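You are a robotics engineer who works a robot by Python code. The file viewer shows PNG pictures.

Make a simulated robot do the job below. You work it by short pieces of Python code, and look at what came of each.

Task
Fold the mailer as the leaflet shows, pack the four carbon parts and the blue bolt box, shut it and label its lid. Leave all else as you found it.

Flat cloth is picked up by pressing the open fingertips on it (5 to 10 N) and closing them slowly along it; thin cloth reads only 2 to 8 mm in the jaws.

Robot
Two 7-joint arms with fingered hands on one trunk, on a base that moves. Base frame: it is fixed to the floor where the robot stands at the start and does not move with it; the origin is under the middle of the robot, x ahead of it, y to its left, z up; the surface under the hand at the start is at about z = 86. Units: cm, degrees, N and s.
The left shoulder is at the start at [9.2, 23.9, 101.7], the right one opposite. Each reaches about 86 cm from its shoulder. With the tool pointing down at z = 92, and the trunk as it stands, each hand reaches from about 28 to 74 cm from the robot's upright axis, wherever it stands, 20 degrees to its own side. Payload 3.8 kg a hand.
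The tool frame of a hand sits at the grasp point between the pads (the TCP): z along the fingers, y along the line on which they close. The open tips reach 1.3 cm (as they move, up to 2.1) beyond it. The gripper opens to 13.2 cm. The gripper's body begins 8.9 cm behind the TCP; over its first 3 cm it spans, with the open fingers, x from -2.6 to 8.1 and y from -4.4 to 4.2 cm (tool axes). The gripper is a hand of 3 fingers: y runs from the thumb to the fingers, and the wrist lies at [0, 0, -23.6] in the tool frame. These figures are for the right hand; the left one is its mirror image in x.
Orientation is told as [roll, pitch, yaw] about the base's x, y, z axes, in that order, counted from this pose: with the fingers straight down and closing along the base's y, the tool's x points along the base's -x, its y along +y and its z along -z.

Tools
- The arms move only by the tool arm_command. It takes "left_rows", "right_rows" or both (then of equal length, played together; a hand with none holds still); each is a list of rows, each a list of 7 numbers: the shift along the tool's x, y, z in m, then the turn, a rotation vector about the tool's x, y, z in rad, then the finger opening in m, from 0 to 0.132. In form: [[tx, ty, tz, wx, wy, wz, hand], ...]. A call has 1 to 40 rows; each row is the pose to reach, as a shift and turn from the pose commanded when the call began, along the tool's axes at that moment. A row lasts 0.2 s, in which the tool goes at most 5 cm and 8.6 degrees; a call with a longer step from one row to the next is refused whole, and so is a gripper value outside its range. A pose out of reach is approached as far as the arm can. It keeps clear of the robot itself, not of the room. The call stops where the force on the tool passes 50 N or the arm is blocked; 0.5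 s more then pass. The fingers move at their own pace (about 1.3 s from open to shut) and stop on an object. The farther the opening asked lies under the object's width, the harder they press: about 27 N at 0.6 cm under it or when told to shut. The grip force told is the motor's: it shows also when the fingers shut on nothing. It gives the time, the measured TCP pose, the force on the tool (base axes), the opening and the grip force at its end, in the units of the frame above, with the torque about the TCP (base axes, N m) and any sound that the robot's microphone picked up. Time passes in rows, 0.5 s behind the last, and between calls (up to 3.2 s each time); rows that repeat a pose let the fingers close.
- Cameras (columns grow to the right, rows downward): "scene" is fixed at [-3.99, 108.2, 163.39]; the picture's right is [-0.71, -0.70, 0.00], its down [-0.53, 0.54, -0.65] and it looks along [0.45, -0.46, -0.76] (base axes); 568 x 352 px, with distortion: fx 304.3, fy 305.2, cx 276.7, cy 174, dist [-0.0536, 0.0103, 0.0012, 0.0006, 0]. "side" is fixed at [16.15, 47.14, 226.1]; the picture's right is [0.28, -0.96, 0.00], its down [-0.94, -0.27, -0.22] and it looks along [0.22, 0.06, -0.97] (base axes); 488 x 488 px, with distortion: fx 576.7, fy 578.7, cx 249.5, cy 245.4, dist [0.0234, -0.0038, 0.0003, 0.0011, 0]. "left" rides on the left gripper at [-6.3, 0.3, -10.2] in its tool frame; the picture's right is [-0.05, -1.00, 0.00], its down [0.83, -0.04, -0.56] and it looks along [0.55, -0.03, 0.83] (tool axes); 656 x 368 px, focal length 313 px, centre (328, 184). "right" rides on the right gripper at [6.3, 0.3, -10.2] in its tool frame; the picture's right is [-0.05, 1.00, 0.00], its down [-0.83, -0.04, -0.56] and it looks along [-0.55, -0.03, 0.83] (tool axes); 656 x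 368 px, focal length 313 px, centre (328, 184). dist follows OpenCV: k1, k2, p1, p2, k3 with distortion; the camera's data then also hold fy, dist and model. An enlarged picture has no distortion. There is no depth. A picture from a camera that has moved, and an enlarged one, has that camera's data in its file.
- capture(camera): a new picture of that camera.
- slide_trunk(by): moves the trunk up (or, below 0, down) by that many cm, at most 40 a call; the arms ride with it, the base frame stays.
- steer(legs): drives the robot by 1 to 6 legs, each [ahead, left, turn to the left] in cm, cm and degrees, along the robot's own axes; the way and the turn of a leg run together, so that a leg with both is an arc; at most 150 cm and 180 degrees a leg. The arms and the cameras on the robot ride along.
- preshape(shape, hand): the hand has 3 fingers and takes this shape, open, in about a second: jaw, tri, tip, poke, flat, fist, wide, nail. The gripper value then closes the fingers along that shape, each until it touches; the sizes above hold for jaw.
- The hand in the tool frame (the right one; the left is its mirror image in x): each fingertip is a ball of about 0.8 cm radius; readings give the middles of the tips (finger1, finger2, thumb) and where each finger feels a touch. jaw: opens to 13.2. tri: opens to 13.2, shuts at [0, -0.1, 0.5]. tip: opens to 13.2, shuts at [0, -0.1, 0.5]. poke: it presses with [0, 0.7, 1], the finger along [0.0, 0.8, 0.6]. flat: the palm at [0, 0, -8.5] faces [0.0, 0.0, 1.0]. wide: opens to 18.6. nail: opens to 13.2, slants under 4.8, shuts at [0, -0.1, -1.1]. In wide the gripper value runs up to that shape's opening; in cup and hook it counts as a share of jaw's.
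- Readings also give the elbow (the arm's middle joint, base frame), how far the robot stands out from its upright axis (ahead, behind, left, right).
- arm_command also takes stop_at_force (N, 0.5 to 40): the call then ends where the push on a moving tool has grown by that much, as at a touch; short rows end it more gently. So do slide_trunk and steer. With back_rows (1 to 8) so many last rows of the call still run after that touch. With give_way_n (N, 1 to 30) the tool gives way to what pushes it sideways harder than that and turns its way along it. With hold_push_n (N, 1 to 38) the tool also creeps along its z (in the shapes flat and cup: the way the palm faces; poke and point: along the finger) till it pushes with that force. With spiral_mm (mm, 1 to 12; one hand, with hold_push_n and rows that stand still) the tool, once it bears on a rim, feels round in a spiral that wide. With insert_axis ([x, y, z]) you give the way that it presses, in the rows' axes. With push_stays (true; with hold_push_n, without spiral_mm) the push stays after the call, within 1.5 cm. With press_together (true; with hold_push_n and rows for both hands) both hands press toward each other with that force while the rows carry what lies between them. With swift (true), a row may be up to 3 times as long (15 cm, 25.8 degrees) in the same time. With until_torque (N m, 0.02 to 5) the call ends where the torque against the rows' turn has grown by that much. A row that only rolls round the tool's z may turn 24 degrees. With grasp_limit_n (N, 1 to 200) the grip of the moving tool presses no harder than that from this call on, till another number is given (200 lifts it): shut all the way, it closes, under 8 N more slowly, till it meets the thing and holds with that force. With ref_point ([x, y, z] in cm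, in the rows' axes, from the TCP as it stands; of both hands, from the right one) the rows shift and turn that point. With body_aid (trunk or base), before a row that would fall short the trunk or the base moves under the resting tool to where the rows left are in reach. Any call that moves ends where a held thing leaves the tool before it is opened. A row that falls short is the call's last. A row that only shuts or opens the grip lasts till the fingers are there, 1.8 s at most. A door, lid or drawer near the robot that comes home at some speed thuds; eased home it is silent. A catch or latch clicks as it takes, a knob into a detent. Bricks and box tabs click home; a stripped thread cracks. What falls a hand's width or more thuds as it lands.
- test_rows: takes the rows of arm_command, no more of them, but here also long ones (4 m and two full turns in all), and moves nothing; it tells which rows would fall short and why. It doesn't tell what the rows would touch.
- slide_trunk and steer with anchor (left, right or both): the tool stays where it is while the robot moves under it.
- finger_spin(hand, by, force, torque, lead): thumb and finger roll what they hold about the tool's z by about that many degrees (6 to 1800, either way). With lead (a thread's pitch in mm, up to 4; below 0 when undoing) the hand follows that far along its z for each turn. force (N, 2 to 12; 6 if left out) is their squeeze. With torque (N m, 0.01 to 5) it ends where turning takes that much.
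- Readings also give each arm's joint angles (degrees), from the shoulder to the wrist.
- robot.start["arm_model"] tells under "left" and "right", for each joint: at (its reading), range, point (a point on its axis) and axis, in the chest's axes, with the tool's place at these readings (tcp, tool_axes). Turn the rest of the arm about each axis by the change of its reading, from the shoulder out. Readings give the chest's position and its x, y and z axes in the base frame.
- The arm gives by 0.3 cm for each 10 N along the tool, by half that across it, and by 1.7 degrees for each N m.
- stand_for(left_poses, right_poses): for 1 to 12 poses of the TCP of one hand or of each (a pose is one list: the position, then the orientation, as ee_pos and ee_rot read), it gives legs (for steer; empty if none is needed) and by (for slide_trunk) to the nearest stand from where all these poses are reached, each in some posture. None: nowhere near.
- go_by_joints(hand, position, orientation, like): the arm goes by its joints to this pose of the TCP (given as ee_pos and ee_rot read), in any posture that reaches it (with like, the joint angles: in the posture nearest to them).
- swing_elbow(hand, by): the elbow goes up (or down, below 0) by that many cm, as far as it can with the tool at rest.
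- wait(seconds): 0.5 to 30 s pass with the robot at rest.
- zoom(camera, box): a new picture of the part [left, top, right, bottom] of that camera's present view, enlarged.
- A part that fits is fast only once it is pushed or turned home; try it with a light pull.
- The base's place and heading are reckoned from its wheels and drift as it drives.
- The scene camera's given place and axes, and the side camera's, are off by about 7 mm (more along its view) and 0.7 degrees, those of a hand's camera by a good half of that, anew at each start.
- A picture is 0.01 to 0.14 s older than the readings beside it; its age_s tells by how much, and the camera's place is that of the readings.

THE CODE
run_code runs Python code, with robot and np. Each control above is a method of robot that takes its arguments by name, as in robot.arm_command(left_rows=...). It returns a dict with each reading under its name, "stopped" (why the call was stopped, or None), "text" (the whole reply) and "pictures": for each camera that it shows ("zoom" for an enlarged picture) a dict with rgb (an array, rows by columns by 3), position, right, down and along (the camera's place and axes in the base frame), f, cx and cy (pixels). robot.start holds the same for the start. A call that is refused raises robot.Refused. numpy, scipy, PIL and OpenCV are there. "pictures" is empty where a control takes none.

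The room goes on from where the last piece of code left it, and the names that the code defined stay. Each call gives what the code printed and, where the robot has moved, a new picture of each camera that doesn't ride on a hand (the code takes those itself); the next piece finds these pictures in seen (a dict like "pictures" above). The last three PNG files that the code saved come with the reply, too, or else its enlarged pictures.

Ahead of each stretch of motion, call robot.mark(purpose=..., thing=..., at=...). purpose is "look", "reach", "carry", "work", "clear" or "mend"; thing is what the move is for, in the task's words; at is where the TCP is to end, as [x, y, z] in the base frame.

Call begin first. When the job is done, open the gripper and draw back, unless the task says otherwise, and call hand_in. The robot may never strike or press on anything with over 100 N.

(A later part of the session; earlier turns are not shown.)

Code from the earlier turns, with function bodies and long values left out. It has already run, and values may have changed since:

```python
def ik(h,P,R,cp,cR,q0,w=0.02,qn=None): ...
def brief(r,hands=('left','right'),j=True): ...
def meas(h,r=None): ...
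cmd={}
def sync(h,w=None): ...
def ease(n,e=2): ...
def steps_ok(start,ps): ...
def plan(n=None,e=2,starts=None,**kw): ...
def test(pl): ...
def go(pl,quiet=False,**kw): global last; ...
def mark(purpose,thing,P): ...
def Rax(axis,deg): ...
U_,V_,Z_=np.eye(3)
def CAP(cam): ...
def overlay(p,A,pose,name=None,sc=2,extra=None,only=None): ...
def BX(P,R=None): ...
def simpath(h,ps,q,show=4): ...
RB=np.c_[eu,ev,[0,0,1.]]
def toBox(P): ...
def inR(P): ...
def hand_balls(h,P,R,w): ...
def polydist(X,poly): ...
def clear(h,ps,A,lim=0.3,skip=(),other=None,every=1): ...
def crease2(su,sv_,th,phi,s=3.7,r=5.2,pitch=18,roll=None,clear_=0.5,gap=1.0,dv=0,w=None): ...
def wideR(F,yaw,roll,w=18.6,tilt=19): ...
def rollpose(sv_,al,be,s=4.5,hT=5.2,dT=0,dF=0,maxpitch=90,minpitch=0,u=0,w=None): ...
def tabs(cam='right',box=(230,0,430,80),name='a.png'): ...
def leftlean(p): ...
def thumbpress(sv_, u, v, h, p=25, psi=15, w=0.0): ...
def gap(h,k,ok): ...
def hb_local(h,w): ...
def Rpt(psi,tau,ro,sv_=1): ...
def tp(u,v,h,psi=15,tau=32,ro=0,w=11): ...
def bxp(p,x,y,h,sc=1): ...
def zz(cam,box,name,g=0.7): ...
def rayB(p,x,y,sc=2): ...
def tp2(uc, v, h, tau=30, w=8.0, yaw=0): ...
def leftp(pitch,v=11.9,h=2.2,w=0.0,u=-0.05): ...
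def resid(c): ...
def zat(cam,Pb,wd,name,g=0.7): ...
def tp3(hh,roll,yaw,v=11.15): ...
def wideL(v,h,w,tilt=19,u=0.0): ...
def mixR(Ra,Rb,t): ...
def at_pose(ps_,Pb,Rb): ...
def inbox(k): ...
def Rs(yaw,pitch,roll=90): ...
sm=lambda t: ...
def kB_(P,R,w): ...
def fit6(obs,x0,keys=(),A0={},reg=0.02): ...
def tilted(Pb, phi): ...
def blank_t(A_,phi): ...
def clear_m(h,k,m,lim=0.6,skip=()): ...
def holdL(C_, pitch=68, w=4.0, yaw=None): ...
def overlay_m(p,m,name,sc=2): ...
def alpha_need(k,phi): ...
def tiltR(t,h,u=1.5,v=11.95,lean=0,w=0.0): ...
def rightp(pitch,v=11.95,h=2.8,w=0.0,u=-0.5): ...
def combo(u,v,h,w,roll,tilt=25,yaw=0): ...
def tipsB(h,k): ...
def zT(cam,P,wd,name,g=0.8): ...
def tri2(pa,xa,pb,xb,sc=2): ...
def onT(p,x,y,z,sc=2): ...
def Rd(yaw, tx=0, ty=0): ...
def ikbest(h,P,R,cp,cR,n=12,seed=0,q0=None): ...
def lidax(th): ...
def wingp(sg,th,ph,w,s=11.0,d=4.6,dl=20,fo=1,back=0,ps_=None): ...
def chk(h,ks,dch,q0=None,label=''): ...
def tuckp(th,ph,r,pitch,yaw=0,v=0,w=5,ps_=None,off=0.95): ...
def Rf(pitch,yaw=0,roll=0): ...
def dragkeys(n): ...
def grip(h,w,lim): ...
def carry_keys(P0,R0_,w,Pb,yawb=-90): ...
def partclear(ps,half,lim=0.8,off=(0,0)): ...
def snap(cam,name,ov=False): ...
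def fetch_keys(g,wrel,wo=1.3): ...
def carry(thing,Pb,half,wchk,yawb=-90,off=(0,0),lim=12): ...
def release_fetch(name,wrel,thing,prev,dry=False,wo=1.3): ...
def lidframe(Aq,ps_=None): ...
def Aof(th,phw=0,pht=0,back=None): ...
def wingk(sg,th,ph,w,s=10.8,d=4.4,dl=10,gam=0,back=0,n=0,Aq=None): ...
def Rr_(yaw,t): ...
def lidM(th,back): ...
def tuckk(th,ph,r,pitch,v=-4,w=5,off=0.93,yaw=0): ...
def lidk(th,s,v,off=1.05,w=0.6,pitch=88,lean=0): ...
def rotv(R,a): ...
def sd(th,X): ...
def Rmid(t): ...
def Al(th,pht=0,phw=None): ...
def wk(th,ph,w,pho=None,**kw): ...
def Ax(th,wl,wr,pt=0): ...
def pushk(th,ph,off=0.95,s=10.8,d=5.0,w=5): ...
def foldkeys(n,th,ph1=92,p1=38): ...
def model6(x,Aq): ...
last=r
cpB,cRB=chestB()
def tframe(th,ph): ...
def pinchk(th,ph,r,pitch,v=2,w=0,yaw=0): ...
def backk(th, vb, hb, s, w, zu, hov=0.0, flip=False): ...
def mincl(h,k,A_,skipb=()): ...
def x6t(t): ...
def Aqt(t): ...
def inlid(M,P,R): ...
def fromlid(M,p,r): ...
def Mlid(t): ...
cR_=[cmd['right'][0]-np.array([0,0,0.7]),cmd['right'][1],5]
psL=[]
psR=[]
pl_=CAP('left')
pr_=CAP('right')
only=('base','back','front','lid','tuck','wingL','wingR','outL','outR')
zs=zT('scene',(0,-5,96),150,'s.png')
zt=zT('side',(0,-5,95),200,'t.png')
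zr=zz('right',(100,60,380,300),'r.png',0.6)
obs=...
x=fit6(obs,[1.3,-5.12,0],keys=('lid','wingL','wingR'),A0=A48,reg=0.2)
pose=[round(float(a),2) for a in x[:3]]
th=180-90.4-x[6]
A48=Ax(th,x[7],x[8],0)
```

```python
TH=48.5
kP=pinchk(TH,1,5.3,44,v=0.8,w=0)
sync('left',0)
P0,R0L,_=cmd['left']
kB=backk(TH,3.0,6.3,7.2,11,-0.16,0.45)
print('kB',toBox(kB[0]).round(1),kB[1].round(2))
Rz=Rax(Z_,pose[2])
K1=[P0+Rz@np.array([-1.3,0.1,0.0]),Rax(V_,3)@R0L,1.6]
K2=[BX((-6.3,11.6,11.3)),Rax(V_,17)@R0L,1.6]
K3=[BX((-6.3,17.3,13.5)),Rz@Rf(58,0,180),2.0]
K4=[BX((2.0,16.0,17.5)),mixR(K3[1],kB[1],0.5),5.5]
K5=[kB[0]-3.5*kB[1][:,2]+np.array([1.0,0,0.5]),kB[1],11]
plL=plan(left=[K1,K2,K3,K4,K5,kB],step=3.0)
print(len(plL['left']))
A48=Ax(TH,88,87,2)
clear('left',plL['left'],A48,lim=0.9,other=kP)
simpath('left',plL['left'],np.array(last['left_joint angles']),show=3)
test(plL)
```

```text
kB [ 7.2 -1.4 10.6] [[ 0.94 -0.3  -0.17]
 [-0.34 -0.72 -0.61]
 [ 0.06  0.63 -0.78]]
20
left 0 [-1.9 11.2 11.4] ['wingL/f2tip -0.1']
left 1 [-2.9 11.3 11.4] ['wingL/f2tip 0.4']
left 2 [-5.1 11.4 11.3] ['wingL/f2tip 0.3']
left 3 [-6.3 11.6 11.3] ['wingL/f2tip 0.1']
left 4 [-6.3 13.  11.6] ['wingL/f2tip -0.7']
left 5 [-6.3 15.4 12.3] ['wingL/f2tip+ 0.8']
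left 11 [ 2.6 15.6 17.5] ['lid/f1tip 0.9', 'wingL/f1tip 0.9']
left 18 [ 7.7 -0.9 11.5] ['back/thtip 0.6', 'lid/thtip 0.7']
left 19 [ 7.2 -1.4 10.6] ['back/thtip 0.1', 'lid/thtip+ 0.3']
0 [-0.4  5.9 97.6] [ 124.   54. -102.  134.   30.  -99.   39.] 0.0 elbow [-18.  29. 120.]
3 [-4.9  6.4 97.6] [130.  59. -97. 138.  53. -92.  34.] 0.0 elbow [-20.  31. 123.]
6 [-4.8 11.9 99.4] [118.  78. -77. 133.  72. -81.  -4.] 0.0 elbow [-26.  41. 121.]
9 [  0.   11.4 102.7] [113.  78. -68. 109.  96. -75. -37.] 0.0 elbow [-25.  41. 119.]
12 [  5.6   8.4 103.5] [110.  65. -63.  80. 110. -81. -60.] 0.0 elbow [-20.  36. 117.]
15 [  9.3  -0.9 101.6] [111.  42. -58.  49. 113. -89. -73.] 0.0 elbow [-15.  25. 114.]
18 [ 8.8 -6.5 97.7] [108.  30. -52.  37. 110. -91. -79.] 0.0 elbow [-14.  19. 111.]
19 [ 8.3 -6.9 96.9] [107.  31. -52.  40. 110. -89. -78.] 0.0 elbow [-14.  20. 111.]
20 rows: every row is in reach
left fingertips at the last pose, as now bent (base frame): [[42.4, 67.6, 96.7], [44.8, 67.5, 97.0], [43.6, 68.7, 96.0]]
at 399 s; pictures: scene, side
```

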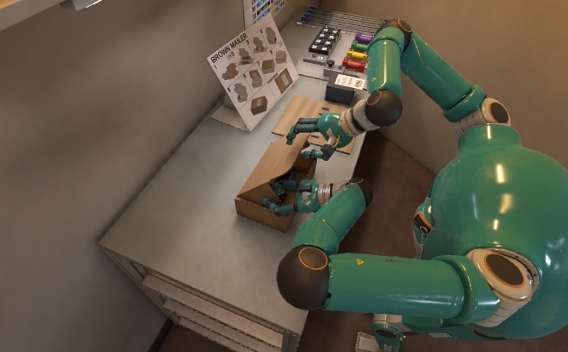

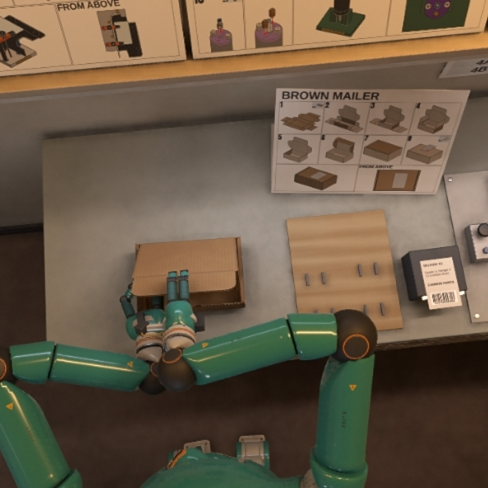

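```python
K2=[BX((-7.9,11.5,11.0)),Rax(V_,24)@R0L,1.6]
K3=[BX((-7.6,17.3,13.0)),Rz@Rf(60,0,180),2.0]
K4=[BX((1.5,17.3,17.5)),mixR(K3[1],kB[1],0.45),5.0]
K4b=[BX((7.5,8.5,17.0)),mixR(K3[1],kB[1],0.85),9.0]
kB=backk(TH,3.0,6.3,7.0,11,-0.14,0.45)
K5=[kB[0]-3.0*kB[1][:,2]+np.array([0.7,0,0.5]),kB[1],11]
plL=plan(left=[K1,K2,K3,K4,K4b,K5,kB],step=3.0)
print(len(plL['left']))
clear('left',plL['left'],A48,lim=1.1,other=kP)
q=simpath('left',plL['left'],np.array(last['left_joint angles']),show=2)
for th_,zu in ((44,-0.13),(33,-0.1),(22,-0.08),(10,-0.06),(0,-0.05)):
    k=backk(th_,3.0,6.3,7.0,11,zu,0); q,e=ik('left',k[0],k[1],cpB,cRB,q); print(th_,toBox(k[0]).round(1),k[1][:,2].round(2),q.round(0),round(e,2)); clear('left',[k],Ax(th_,88,88,110),lim=0.7)
test(plL)
```

```text
20
left 0 [-1.9 11.2 11.4] ['wingL/f2tip -0.1']
left 1 [-3.  11.3 11.4] ['wingL/f2tip 0.4']
left 2 [-5.2 11.3 11.3] ['wingL/f2tip 0.4']
left 3 [-7.2 11.4 11.1] ['wingL/f2tip 0.5']
left 4 [-7.9 11.6 11. ] ['wingL/f2tip 0.8']
left 5 [-7.9 13.7 11.5] ['wingL/f2tip 0.5']
left 18 [ 7.7 -1.  11.5] ['back/thtip 0.5', 'lid/thtip 0.6']
left 19 [ 7.2 -1.5 10.6] ['back/thtip 0.1', 'lid/thtip+ 0.3']
0 [-0.5  5.9 97.6] [ 124.   54. -102.  135.   30.  -99.   40.] 0.0 elbow [-18.  29. 120.]
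2 [-3.8  6.1 97.5] [ 129.   56. -101.  138.   45.  -94.   39.] 0.0 elbow [-19.  30. 123.]
4 [-6.5  6.4 97.3] [130.  60. -94. 137.  62. -89.  29.] 0.0 elbow [-20.  32. 124.]
6 [-6.2 11.4 98.6] [120.  77. -80. 135.  73. -82.   0.] 0.0 elbow [-25.  40. 121.]
8 [ -3.6  12.1 101.2] [115.  81. -70. 122.  89. -77. -24.] 0.0 elbow [-27.  42. 120.]
10 [  2.6  11.9 103.7] [112.  74. -67.  96. 104. -78. -49.] 0.0 elbow [-24.  40. 119.]
12 [  6.7   8.5 103.6] [111.  62. -64.  74. 112. -83. -64.] 0.0 elbow [-20.  35. 117.]
14 [  8.9   2.4 103.2] [112.  47. -59.  51. 115. -91. -74.] 0.0 elbow [-16.  27. 115.]
16 [  9.5  -3.4 101. ] [111.  36. -55.  40. 112. -92. -77.] 0.0 elbow [-15.  22. 113.]
18 [ 8.8 -6.6 97.7] [108.  32. -53.  40. 110. -89. -76.] 0.0 elbow [-14.  20. 111.]
19 [ 8.4 -7.  96.8] [107.  32. -53.  43. 109. -88. -75.] 0.0 elbow [-14.  20. 110.]
44 [ 6.8 -1.6 10.3] [-0.15 -0.56 -0.82] [108.  33. -56.  45. 109. -88. -77.] 0.0
left 0 [ 6.8 -1.6 10.3] ['back/thtip 0.1', 'lid/f1tip 0.1']
33 [ 6.3 -1.6  9.9] [-0.11 -0.51 -0.85] [108.  35. -59.  51. 108. -85. -77.] 0.0
left 0 [ 6.3 -1.6  9.9] ['back/thtip 0.1', 'lid/f1tip 0.1']
22 [ 5.9 -1.7  9.3] [-0.09 -0.44 -0.89] [111.  35. -63.  53. 107. -85. -78.] 0.0
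left 0 [ 5.9 -1.7  9.3] ['back/thtip 0.1', 'lid/f1tip 0.1']
10 [ 5.5 -1.9  8.7] [-0.07 -0.33 -0.94] [114.  33. -69.  54. 106. -86. -78.] 0.0
left 0 [ 5.5 -1.9  8.7] ['back/thtip+ 0.1', 'lid/f1tip 0.1']
0 [ 5.4 -2.   8. ] [-0.06 -0.22 -0.97] [117.  30. -74.  51. 105. -87. -79.] 0.0
left 0 [ 5.4 -2.   8. ] ['back/thtip+ 0.1', 'lid/thtip+ 0.1']
20 rows: every row is in reach
left fingertips at the last pose, as now bent (base frame): [[42.5, 67.5, 96.6], [44.9, 67.4, 96.9], [43.6, 68.7, 95.9]]
at 399 s; pictures: scene, side
```

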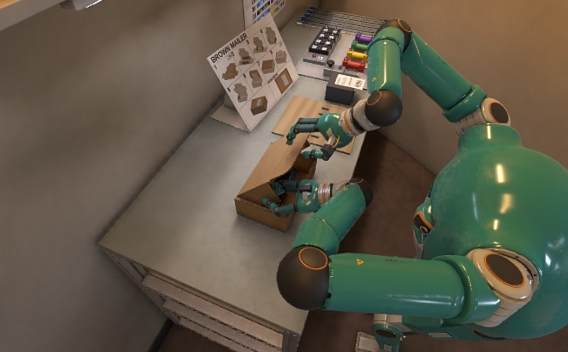

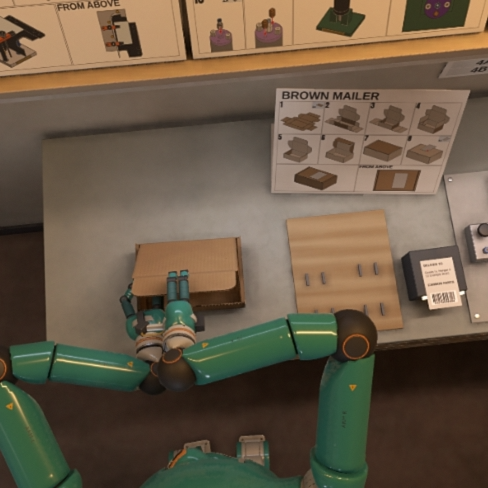

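```python
mark('reach','tuck flap of the mailer',kP[0])
k_=[kP[0],kP[1],2.0]
r=go({'right':[[(cmd['right'][0]+kP[0])/2,mixR(cmd['right'][1],kP[1],.5),3.0],k_,kP]},grasp_limit_n=20)
print(r['right_fingertips'])
pr_=CAP('right'); overlay(pr_,A48,pose,'r.png',only=only)
```

```text
t 401.2 stopped: None
left B [-0.06  5.93 97.67] rot [15.3, 66.6, -133.2] F [-1.9, -2.1, 0.8] T [0.09, -0.01, -0.09] w 0.0 gf 15.4 ('q', [118.0, 54.0, -97.1, 133.8, 26.5, -101.3, 35.3])
right B [ -5.1  -4.6 109.6] rot [45.9, 0.2, -68.7] F [1.6, 0.7, -0.5] T [0.02, -0.02, 0.0] w 0.04 gf 19.8 ('q', [136.4, 44.6, -76.6, 116.5, 72.4, -95.1, 101.6])
  > left_touch: [[-1.09, 0.01, 0.56], [1.27, 0.31, 0.63], [-0.08, -0.22, 0.31]]
  > right_touch: [[1.21, 0.17, 0.48], [-1.05, 0.13, 0.36], [0.02, -0.21, 0.39]]
  > right joints allow a turn about the tool's z of: [80.0, -270.0]
[[1.17, 0.65, 0.58], [-1.24, 0.64, 0.49], [0.08, -0.75, 0.36]]
at 401 s; pictures: scene, side, r.png
```

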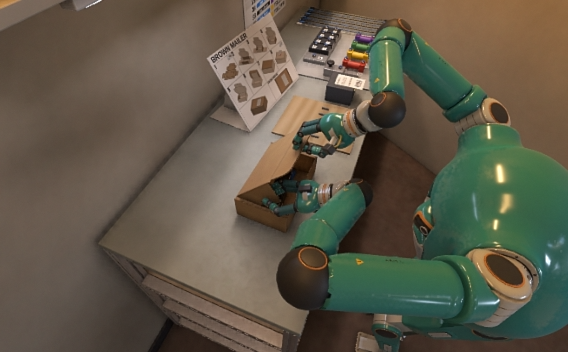

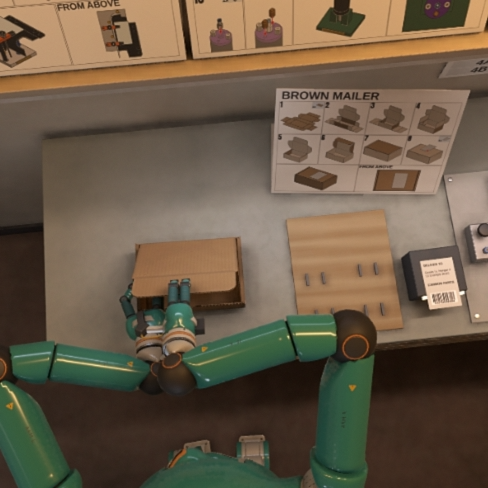

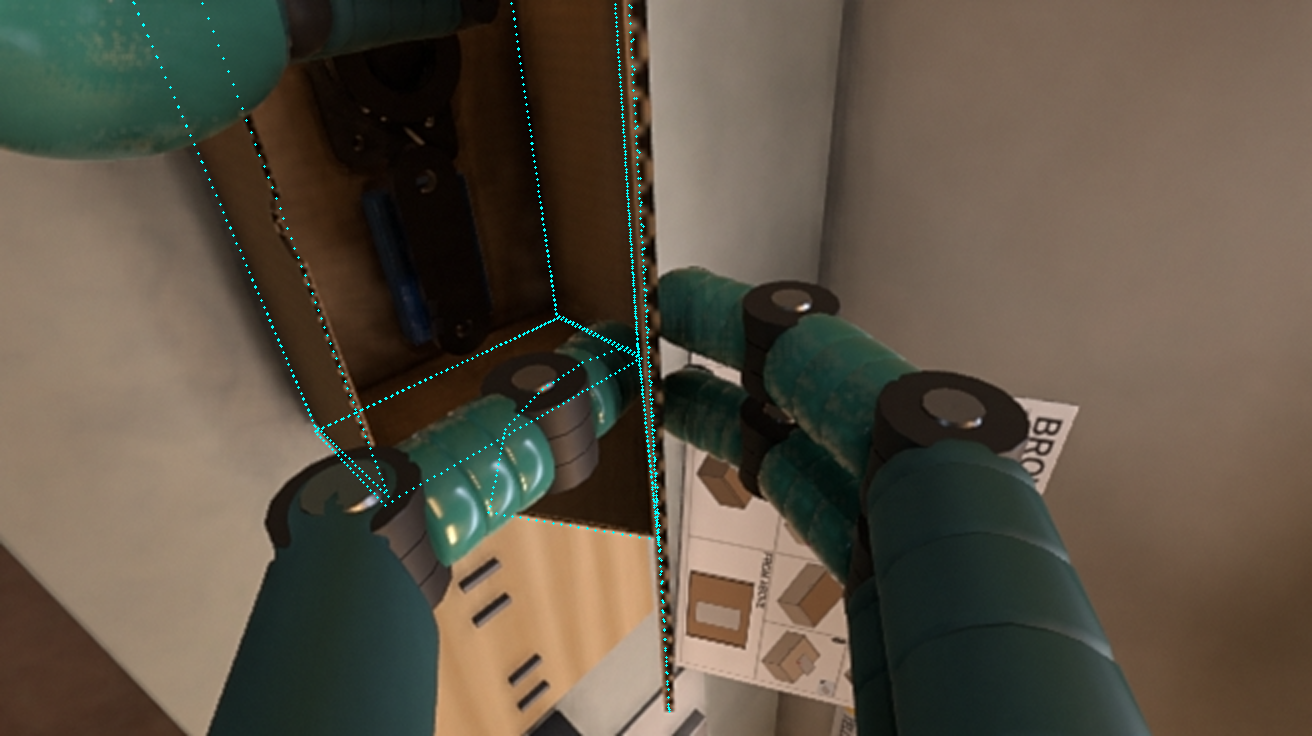

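```python
K0=[cmd['left'][0],cmd['left'][1],1.6]
K2=[BX((-8.4,11.5,11.1)),Rax(V_,25)@R0L,1.6]
K3=[BX((-8.0,17.3,13.0)),Rz@Rf(60,0,180),2.0]
plL=plan(left=[K1,K2,K3,K4,K4b,K5],step=3.0,starts={'left':K0})
plL['left']=[K0]+plL['left']
clear('left',plL['left'],A48,lim=1.0,other=kP)
mark('reach','rear wall of the mailer',kB[0])
r=go(plL)
pl_=CAP('left'); overlay(pl_,A48,pose,'l.png',only=only)
pr_=CAP('right'); overlay(pr_,A48,pose,'r.png',only=only)
zs=zT('scene',(3,-5,96),150,'s.png')
```

```text
left 0 [-1.3 11.2 11.4] ['wingL/f2tip 0.4']
left 1 [-2.3 11.2 11.4] ['wingL/f2tip 0.4']
left 2 [-3.9 11.3 11.4] ['wingL/f2tip 0.3']
left 3 [-6.3 11.3 11.3] ['wingL/f2tip 0.4']
left 4 [-8.  11.4 11.1] ['wingL/f2tip 0.8']
left 6 [-8.3 14.1 11.6] ['wingL/f2tip 1.0']
t 406.5 stopped: None
left B [ 9.63 -5.1  99.61] rot [38.3, 3.7, -176.1] F [-0.3, 0.2, 0.0] T [0.01, -0.01, 0.0] w 10.72 gf 0.0 ('q', [116.0, 34.6, -71.6, 36.2, 127.6, -87.0, -80.9])
right B [ -5.13  -4.6  109.65] rot [45.9, 0.2, -68.7] F [0.1, -0.6, 1.3] T [0.01, -0.02, 0.01] w 0.12 gf 20.0 ('q', [138.2, 45.0, -77.4, 116.4, 73.5, -94.5, 101.7])
  > right_touch: [[1.18, 0.13, 0.44], [-1.05, 0.06, 0.46], [0.01, -0.18, 0.32]]
  > left joints allow a turn about the tool's z of: [90.0, -260.0]
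at 406 s; pictures: scene, side, l.png, r.png, s.png
```

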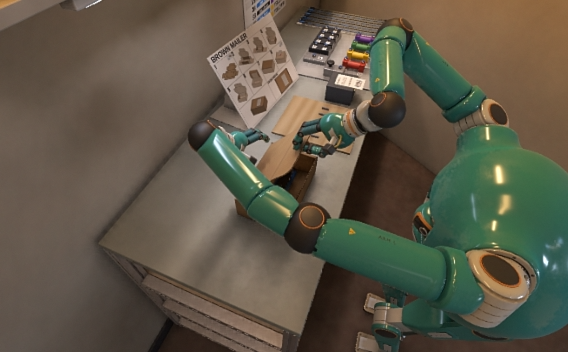

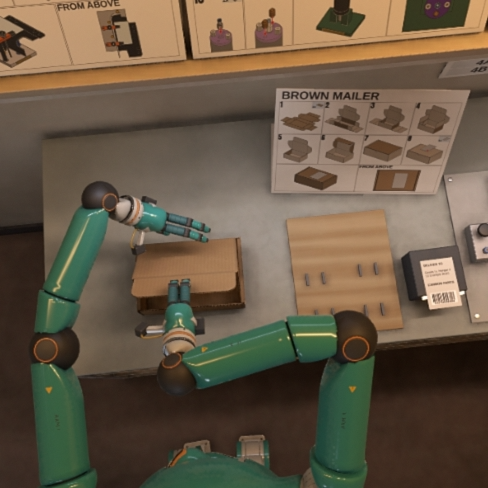

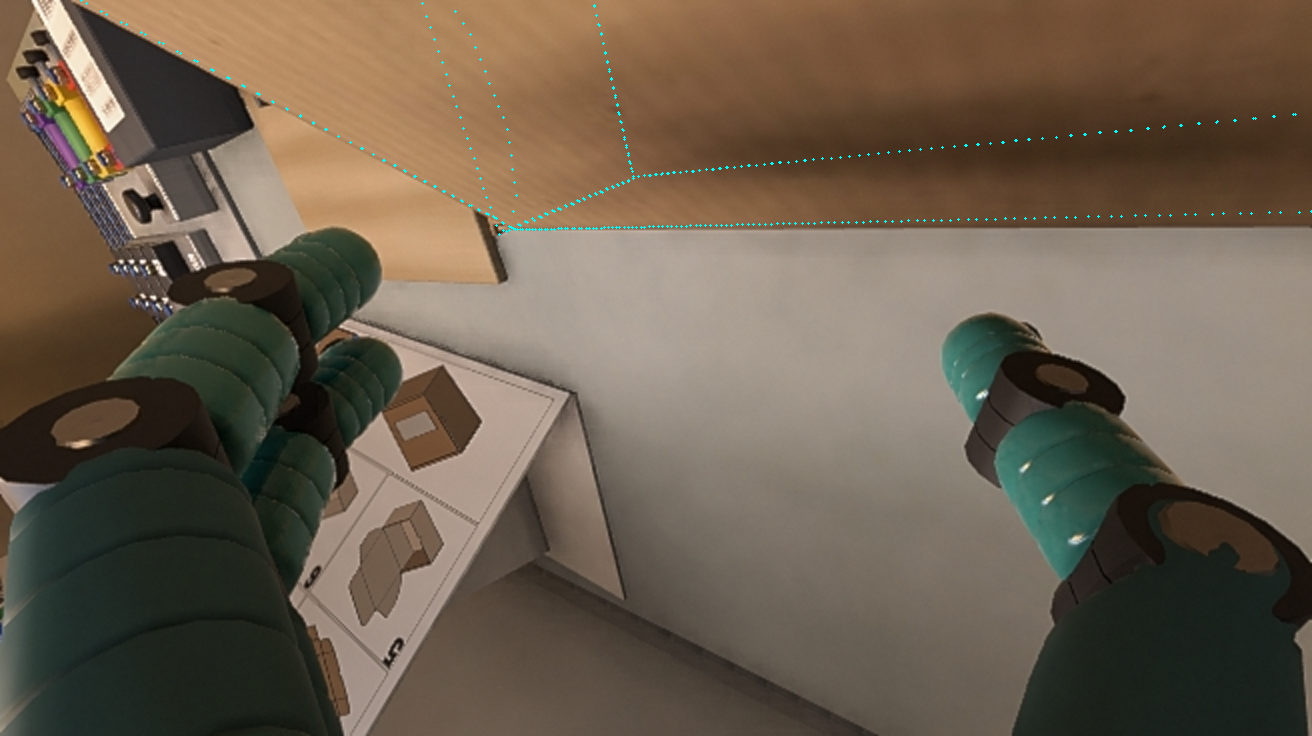

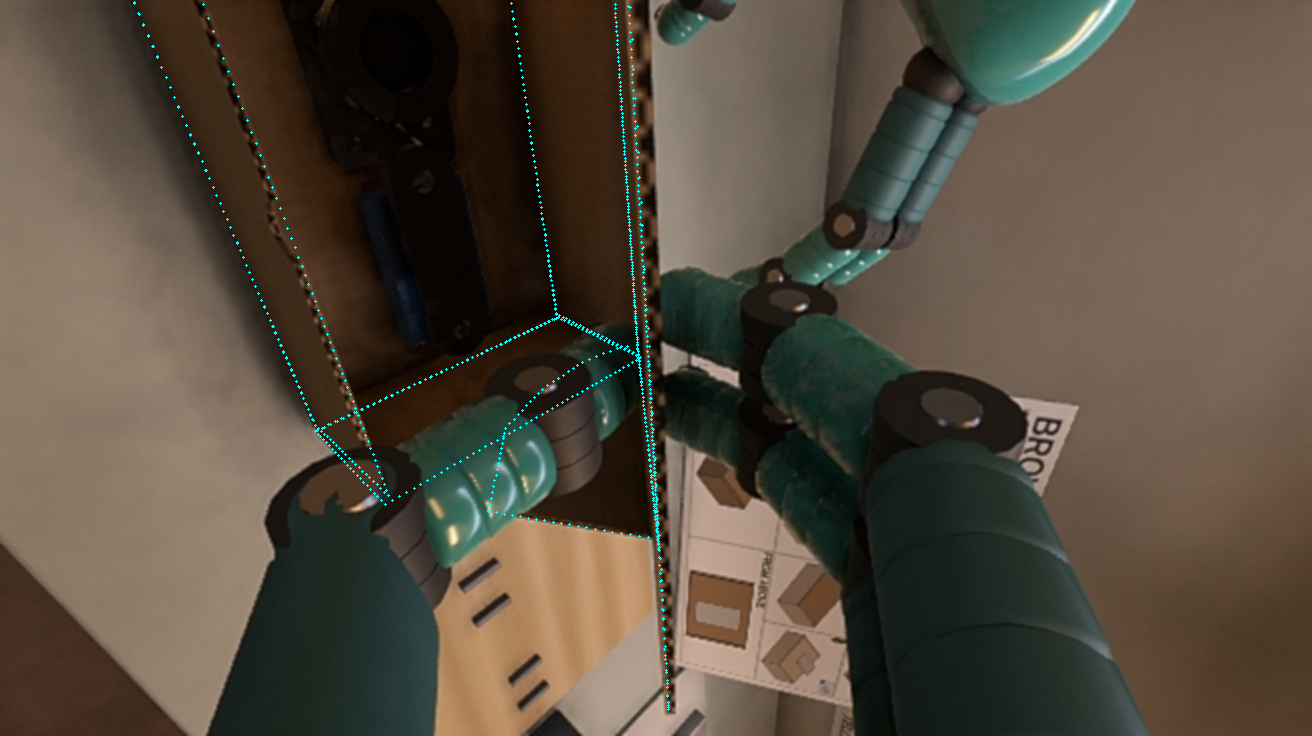

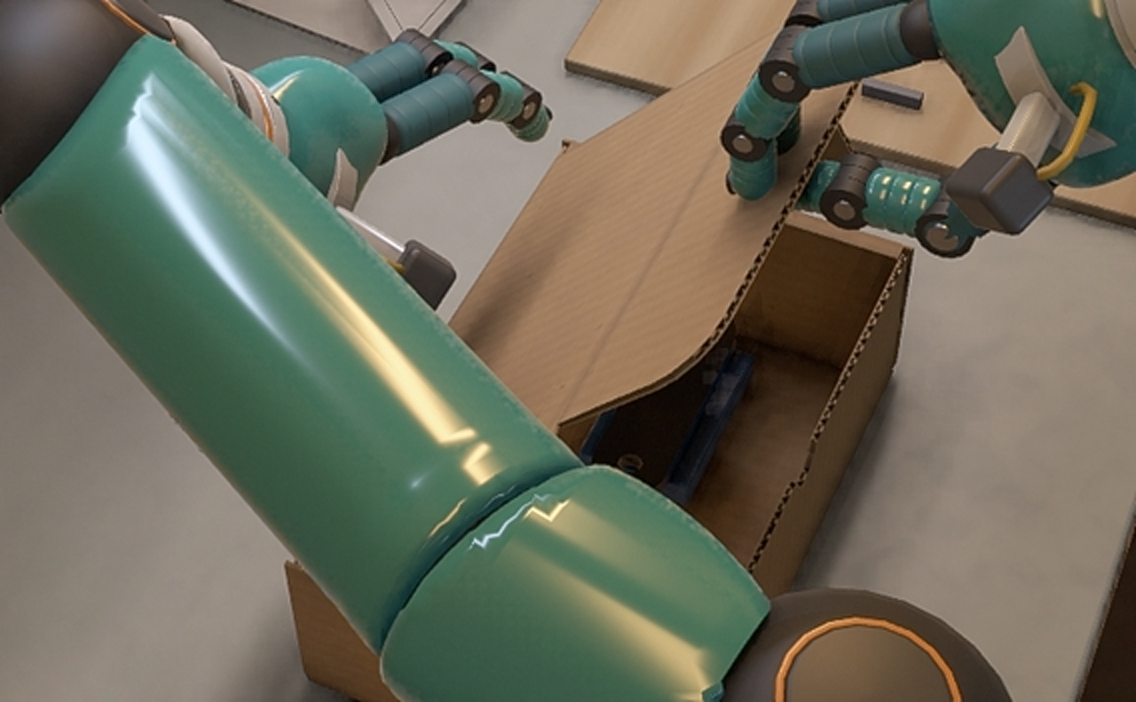

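```python
plB=plan(left=[kB],n=4)
mark('reach','rear wall of the mailer',kB[0])
psA=[]
for t in ease(12,2):
    ph=1+61*t; psA.append(pinchk(TH,ph,5.3,float(np.interp(t,[0,0.5,1],[44,11,10])),v=0.8,w=0))
print(steps_ok(cmd['right'],psA)); q=simpath('right',psA,np.array(last['right_joint angles']),show=3)
clear('right',psA,Ax(TH,88,87,0),lim=0.8,skip=('tuck',),other=kB)
test({'right':psA})
r=go(plB,quiet=True); brief(r,('left',))
mark('work','tuck flap of the mailer',psA[-1][0])
r=go({'right':psA},stop_at_force=30)
print(r['right_fingertips'],r['left_fingertips'])
pr_=CAP('right'); overlay(pr_,Ax(TH,88,87,58),pose,'r.png',only=only)
pl_=CAP('left'); overlay(pl_,Ax(TH,88,87,58),pose,'l.png',only=only)
zs=zT('scene',(0,-5,96),150,'s.png')
```

```text
True
0 [ -5.2  -4.4 109.6] [142.  45. -82. 118.  73. -92. 105.] 0.0 elbow [-20. -34. 129.]
3 [ -6.2  -4.4 108.3] [ 144.   40.  -91.  129.   55. -100.  122.] 0.0 elbow [-20. -31. 129.]
6 [ -6.8  -4.4 106.6] [ 145.   31. -102.  133.   43. -109.  136.] 0.0 elbow [-20. -26. 129.]
9 [ -6.9  -4.4 104.9] [ 144.   29. -105.  133.   41. -110.  138.] 0.0 elbow [-19. -25. 128.]
11 [ -6.8  -4.4 104.4] [ 144.   28. -106.  133.   40. -110.  139.] 0.0 elbow [-19. -24. 127.]
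12 rows: every row is in reach
right fingertips at the last pose, as now bent (base frame): [[28.7, 66.1, 104.9], [29.6, 63.9, 104.8], [28.7, 64.9, 103.4]]
t 407.9 stopped: None
left B [ 8.44 -6.81 96.79] rot [38.3, 3.7, -176.1] F [-0.9, 0.5, -0.4] T [0.05, -0.02, 0.0] w 10.94 gf 0.1 ('q', [112.8, 36.0, -71.2, 44.6, 126.1, -81.4, -77.3])
  > right_touch: [[1.21, 0.11, 0.35], [-1.1, 0.06, 0.4], [-0.01, -0.14, 0.37]]
  > left joints allow a turn about the tool's z of: [90.0, -260.0]
t 411.1 stopped: None
left B [ 8.69 -6.66 96.91] rot [37.8, 5.0, -176.8] F [11.3, 5.5, -1.7] T [0.21, -0.49, -0.56] w 11.09 gf 0.0 ('q', [112.2, 35.3, -71.3, 43.2, 125.7, -81.3, -79.5])
right B [ -7.45  -4.4  104.82] rot [80.6, 0.0, -68.6] F [-13.3, -8.2, 11.9] T [0.04, -0.11, 0.03] w 0.3 gf 20.0 ('q', [143.4, 27.6, -106.0, 133.7, 40.1, -110.8, 139.8])
  > left_touch: [-, -, [-0.62, -6.48, 0.53]]
  > right_touch: [[1.17, 0.48, 0.41], [-1.19, 0.47, 0.44], [0.05, 0.3, 0.23]]
  > right joints allow a turn about the tool's z of: [40.0, -330.0]
[[1.24, 1.0, 0.57], [-1.18, 1.01, 0.63], [-0.07, -0.31, 0.03]] [[-1.21, 6.21, 0.57], [1.18, 6.16, 0.6], [0.12, -6.62, 0.42]]
at 411 s; pictures: scene, side, r.png, l.png, s.png
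```

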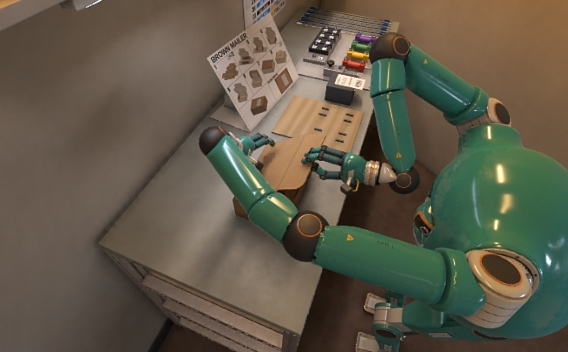

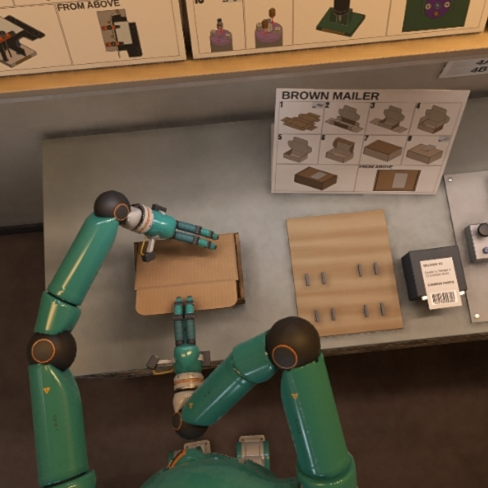

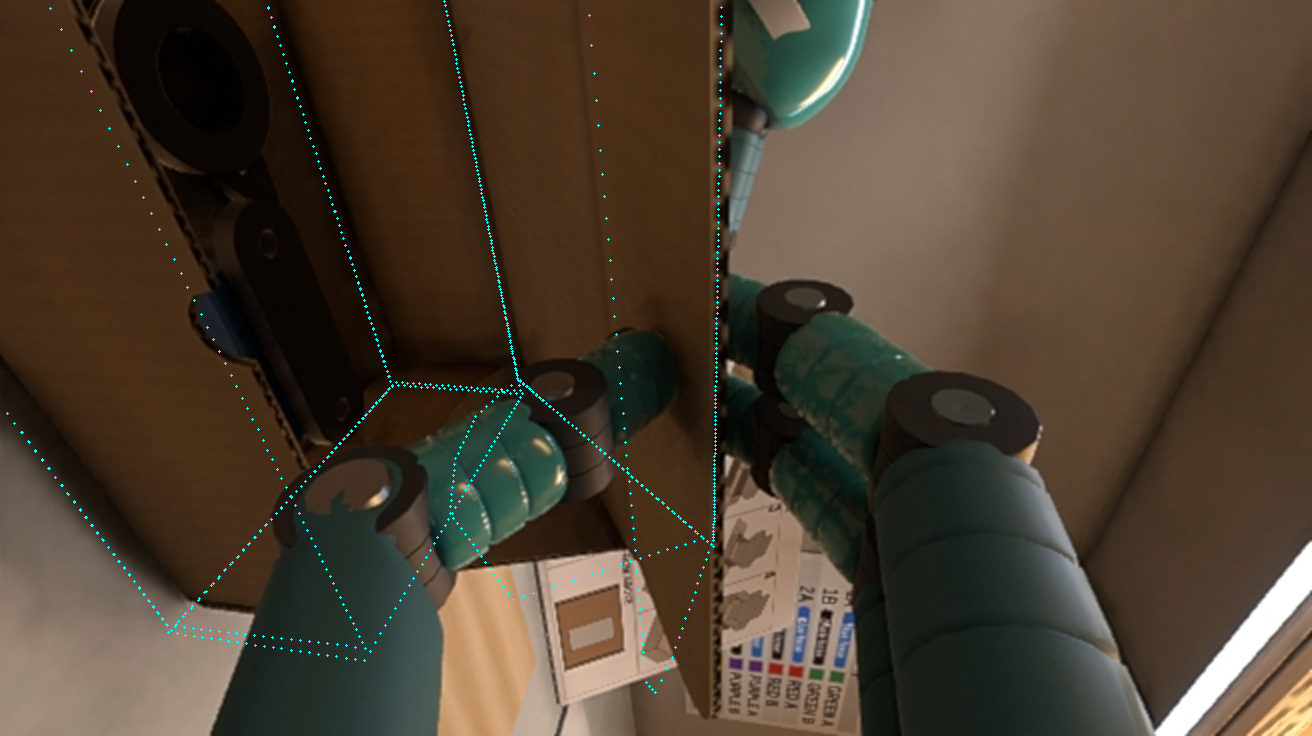

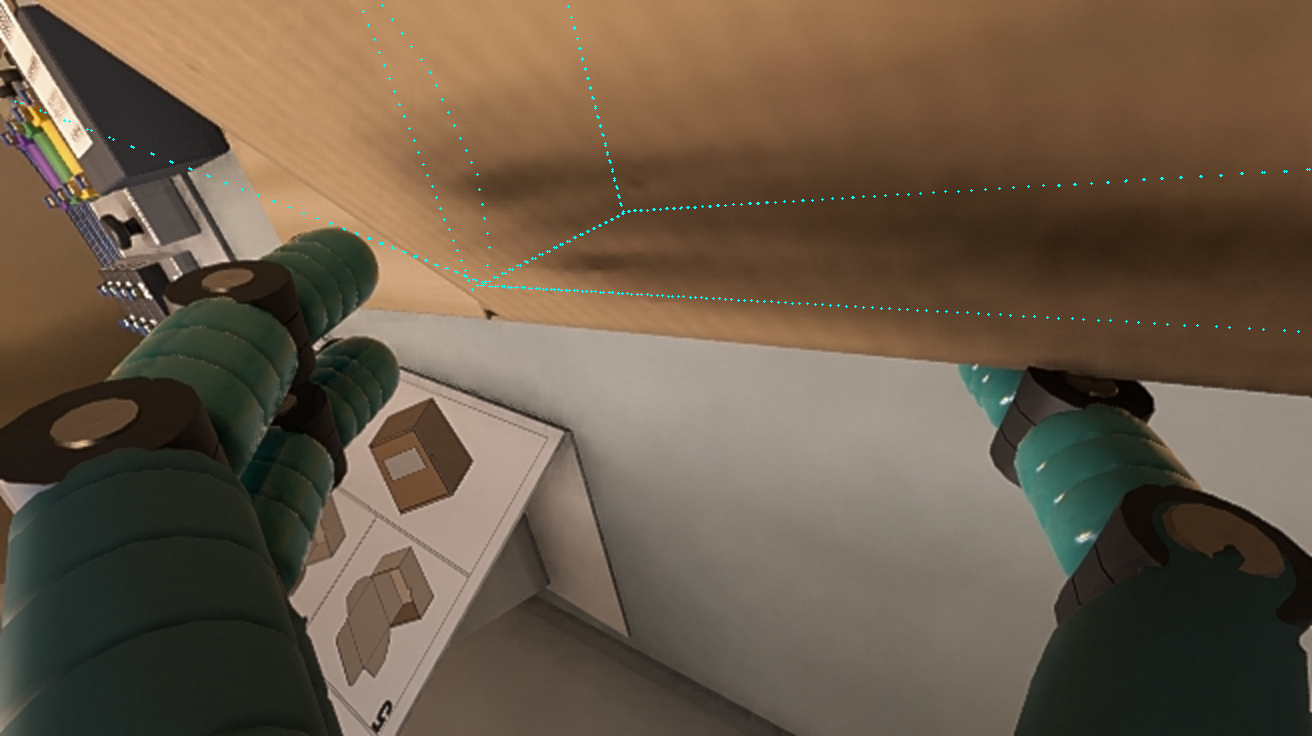

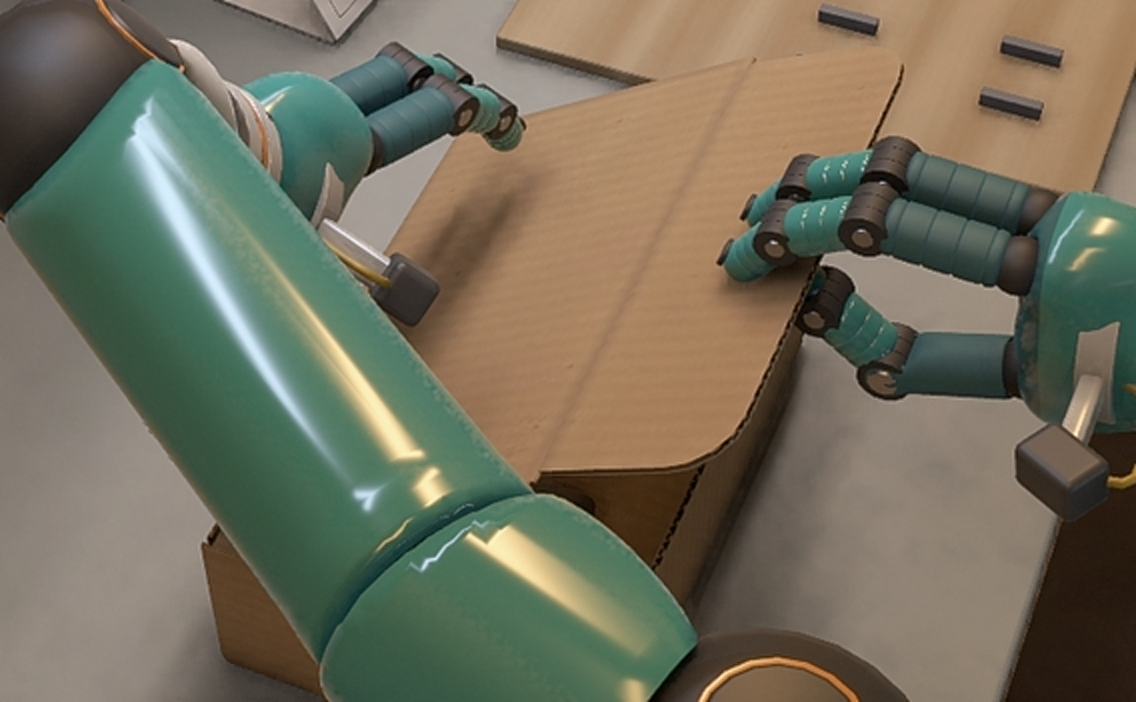

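```python
zt=zT('side',(0,-5,96),200,'t.png')
zr=zz('right',(200,200,500,368),'r.png',0.6)
print(RB.T@np.array(last['right_force']),RB.T@np.array(last['left_force']),cmd['right'][0]-meas('right')[0],cmd['left'][0]-meas('left')[0])
```

```text
[-15.41  -2.55  11.9 ] [12.54  0.81 -1.7 ] [ 0.67  0.02 -0.43] [-0.33 -0.31 -0.09]
at 411 s; pictures: t.png, r.png
```

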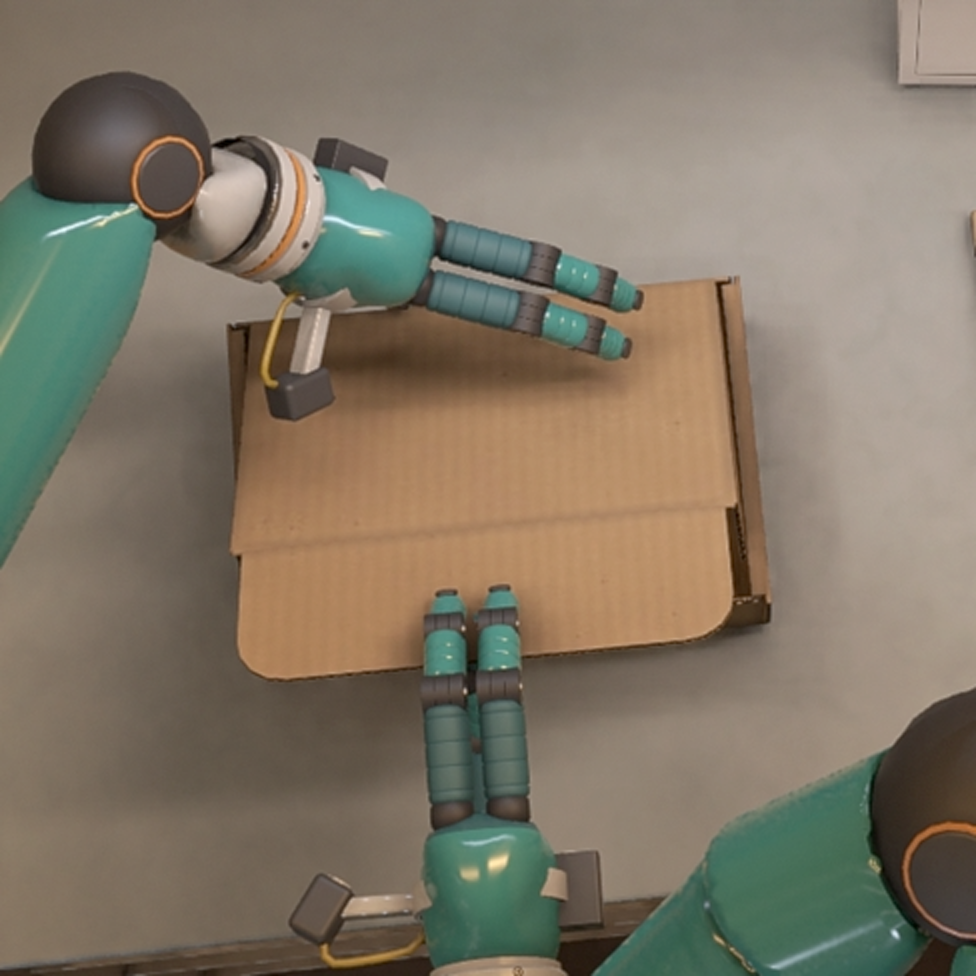

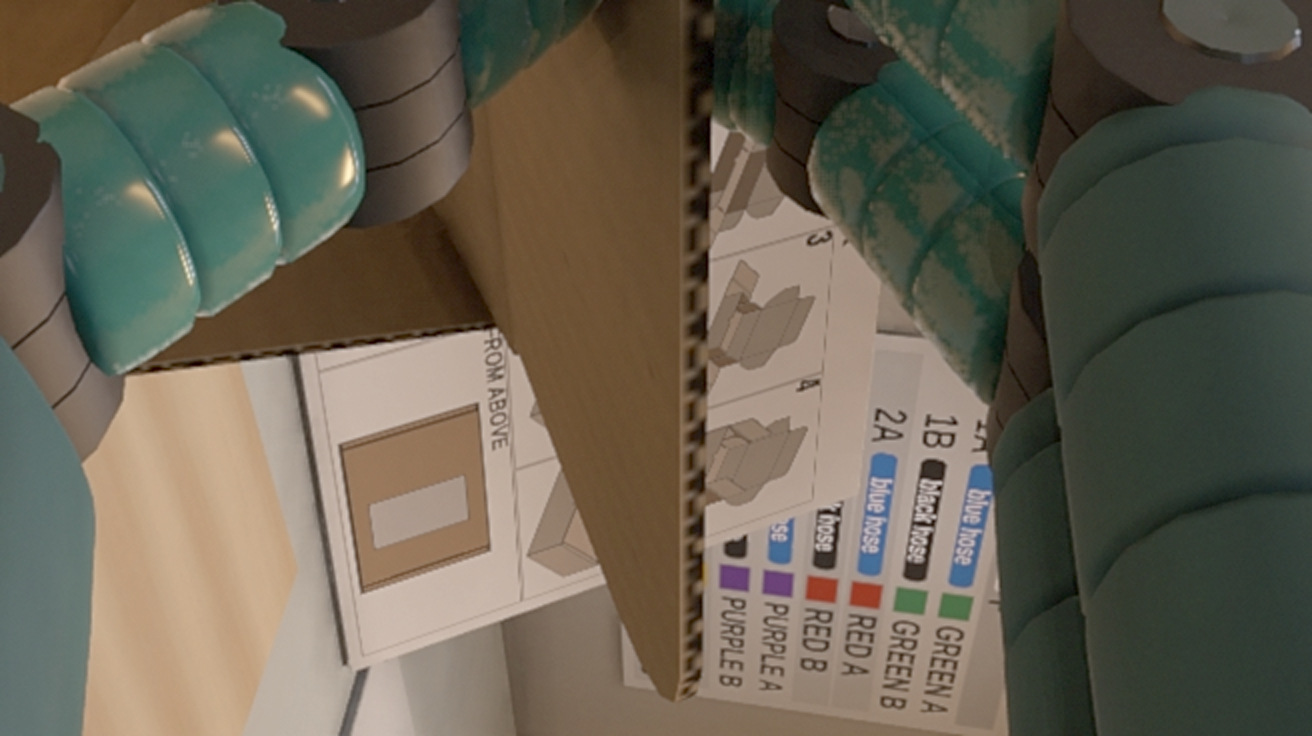

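```python
obs=[(zt,'lid',0,251,323,2),(zt,'lid',3,714,280,2),(zt,'lid',1,230,553,2),(zt,'lid',2,737,505,2),(zt,'front',3,768,622,2),(zt,'tuck',3,280,680,2),(zt,'tuck',4,686,641,2),
 (zr,'wingR',6,494,327,2),(zr,'lid',2,515,353,2),(zr,'tuck',4,692,695,2),(pr_,'front',3,190,600,2),(pl_,'lid',3,494,318,2),
 (zs,'lid',1,533,472,2),(zs,'lid',2,755,58,2),(zs,'base',0,226,662,2)]
x=fit6(obs,pose,keys=('lid','tuck','back'),A0=Ax(42,88,87,25),reg=0.2)
def moments(x,th,ph):
    global pose
    pose=[round(float(a),2) for a in x[:3]]
    H,es,ed,vv=lidframe(Al(th)); K=H+15.35*es; P,R=meas('right'); F=-RB.T@np.array(last['right_force']); T=-RB.T@np.array(last['right_torque'])*100
    print('th',round(th,1),'ph',round(ph,1),'M crease',(np.cross(P-K,F)+T)@vv,'M hinge',(np.cross(P-H,F)+T)@vv)
    _,et,nt,_=tframe(th,ph)
    for f in last['right_fingertips']:
        X=P+R@np.array(f)-K; print('  tip r',round(X@et,2),'off',round(X@nt,2),'v',round(X@vv,2))
    print('  Fn',-F@nt,'Ft',F@et)
th=180-x[6]-x[8]; moments(x,th,x[7])
Aq=dict(Ax(th,88,87,x[7]),back=x[8],lid=x[6])
overlay(pr_,Aq,pose,'r.png',only=only); overlay(pl_,Aq,pose,'l.png',only=only)
PL,RL=meas('left'); print([toBox(PL+RL@np.array(f)).round(2) for f in last['left_fingertips']],[sd(th,PL+RL@np.array(f)) for f in last['left_fingertips']])
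```

```text
pose [ 1.93 -5.25 -0.26] about u -0.08 about v 0.09 dz 0.02 {'lid': 55.4, 'tuck': 5.8, 'back': 89.9} res cm [0.05 0.11 0.02 0.17 0.3  0.1  0.04 0.31 0.23 0.01 0.11 0.43 0.33 0.14
 0.25]
th 34.7 ph 5.8 M crease -10.585360662087853 M hinge -26.094038175008816
  tip r 4.79 off 0.75 v 2.04
  tip r 4.75 off 0.77 v -0.38
  tip r 4.87 off -0.67 v 0.73
  Fn 2.95375240148992 Ft -19.238781344932395
[array([ 3.65, -5.87, 13.9 ]), array([ 5.92, -6.62, 14.05]), array([8.84, 3.17, 6.3 ])] [array([ 6.91, -2.69, -5.87]), array([ 5.13, -4.11, -6.62]), array([-1.68,  0.6 ,  3.17])]
at 411 s; pictures: r.png, l.png
```

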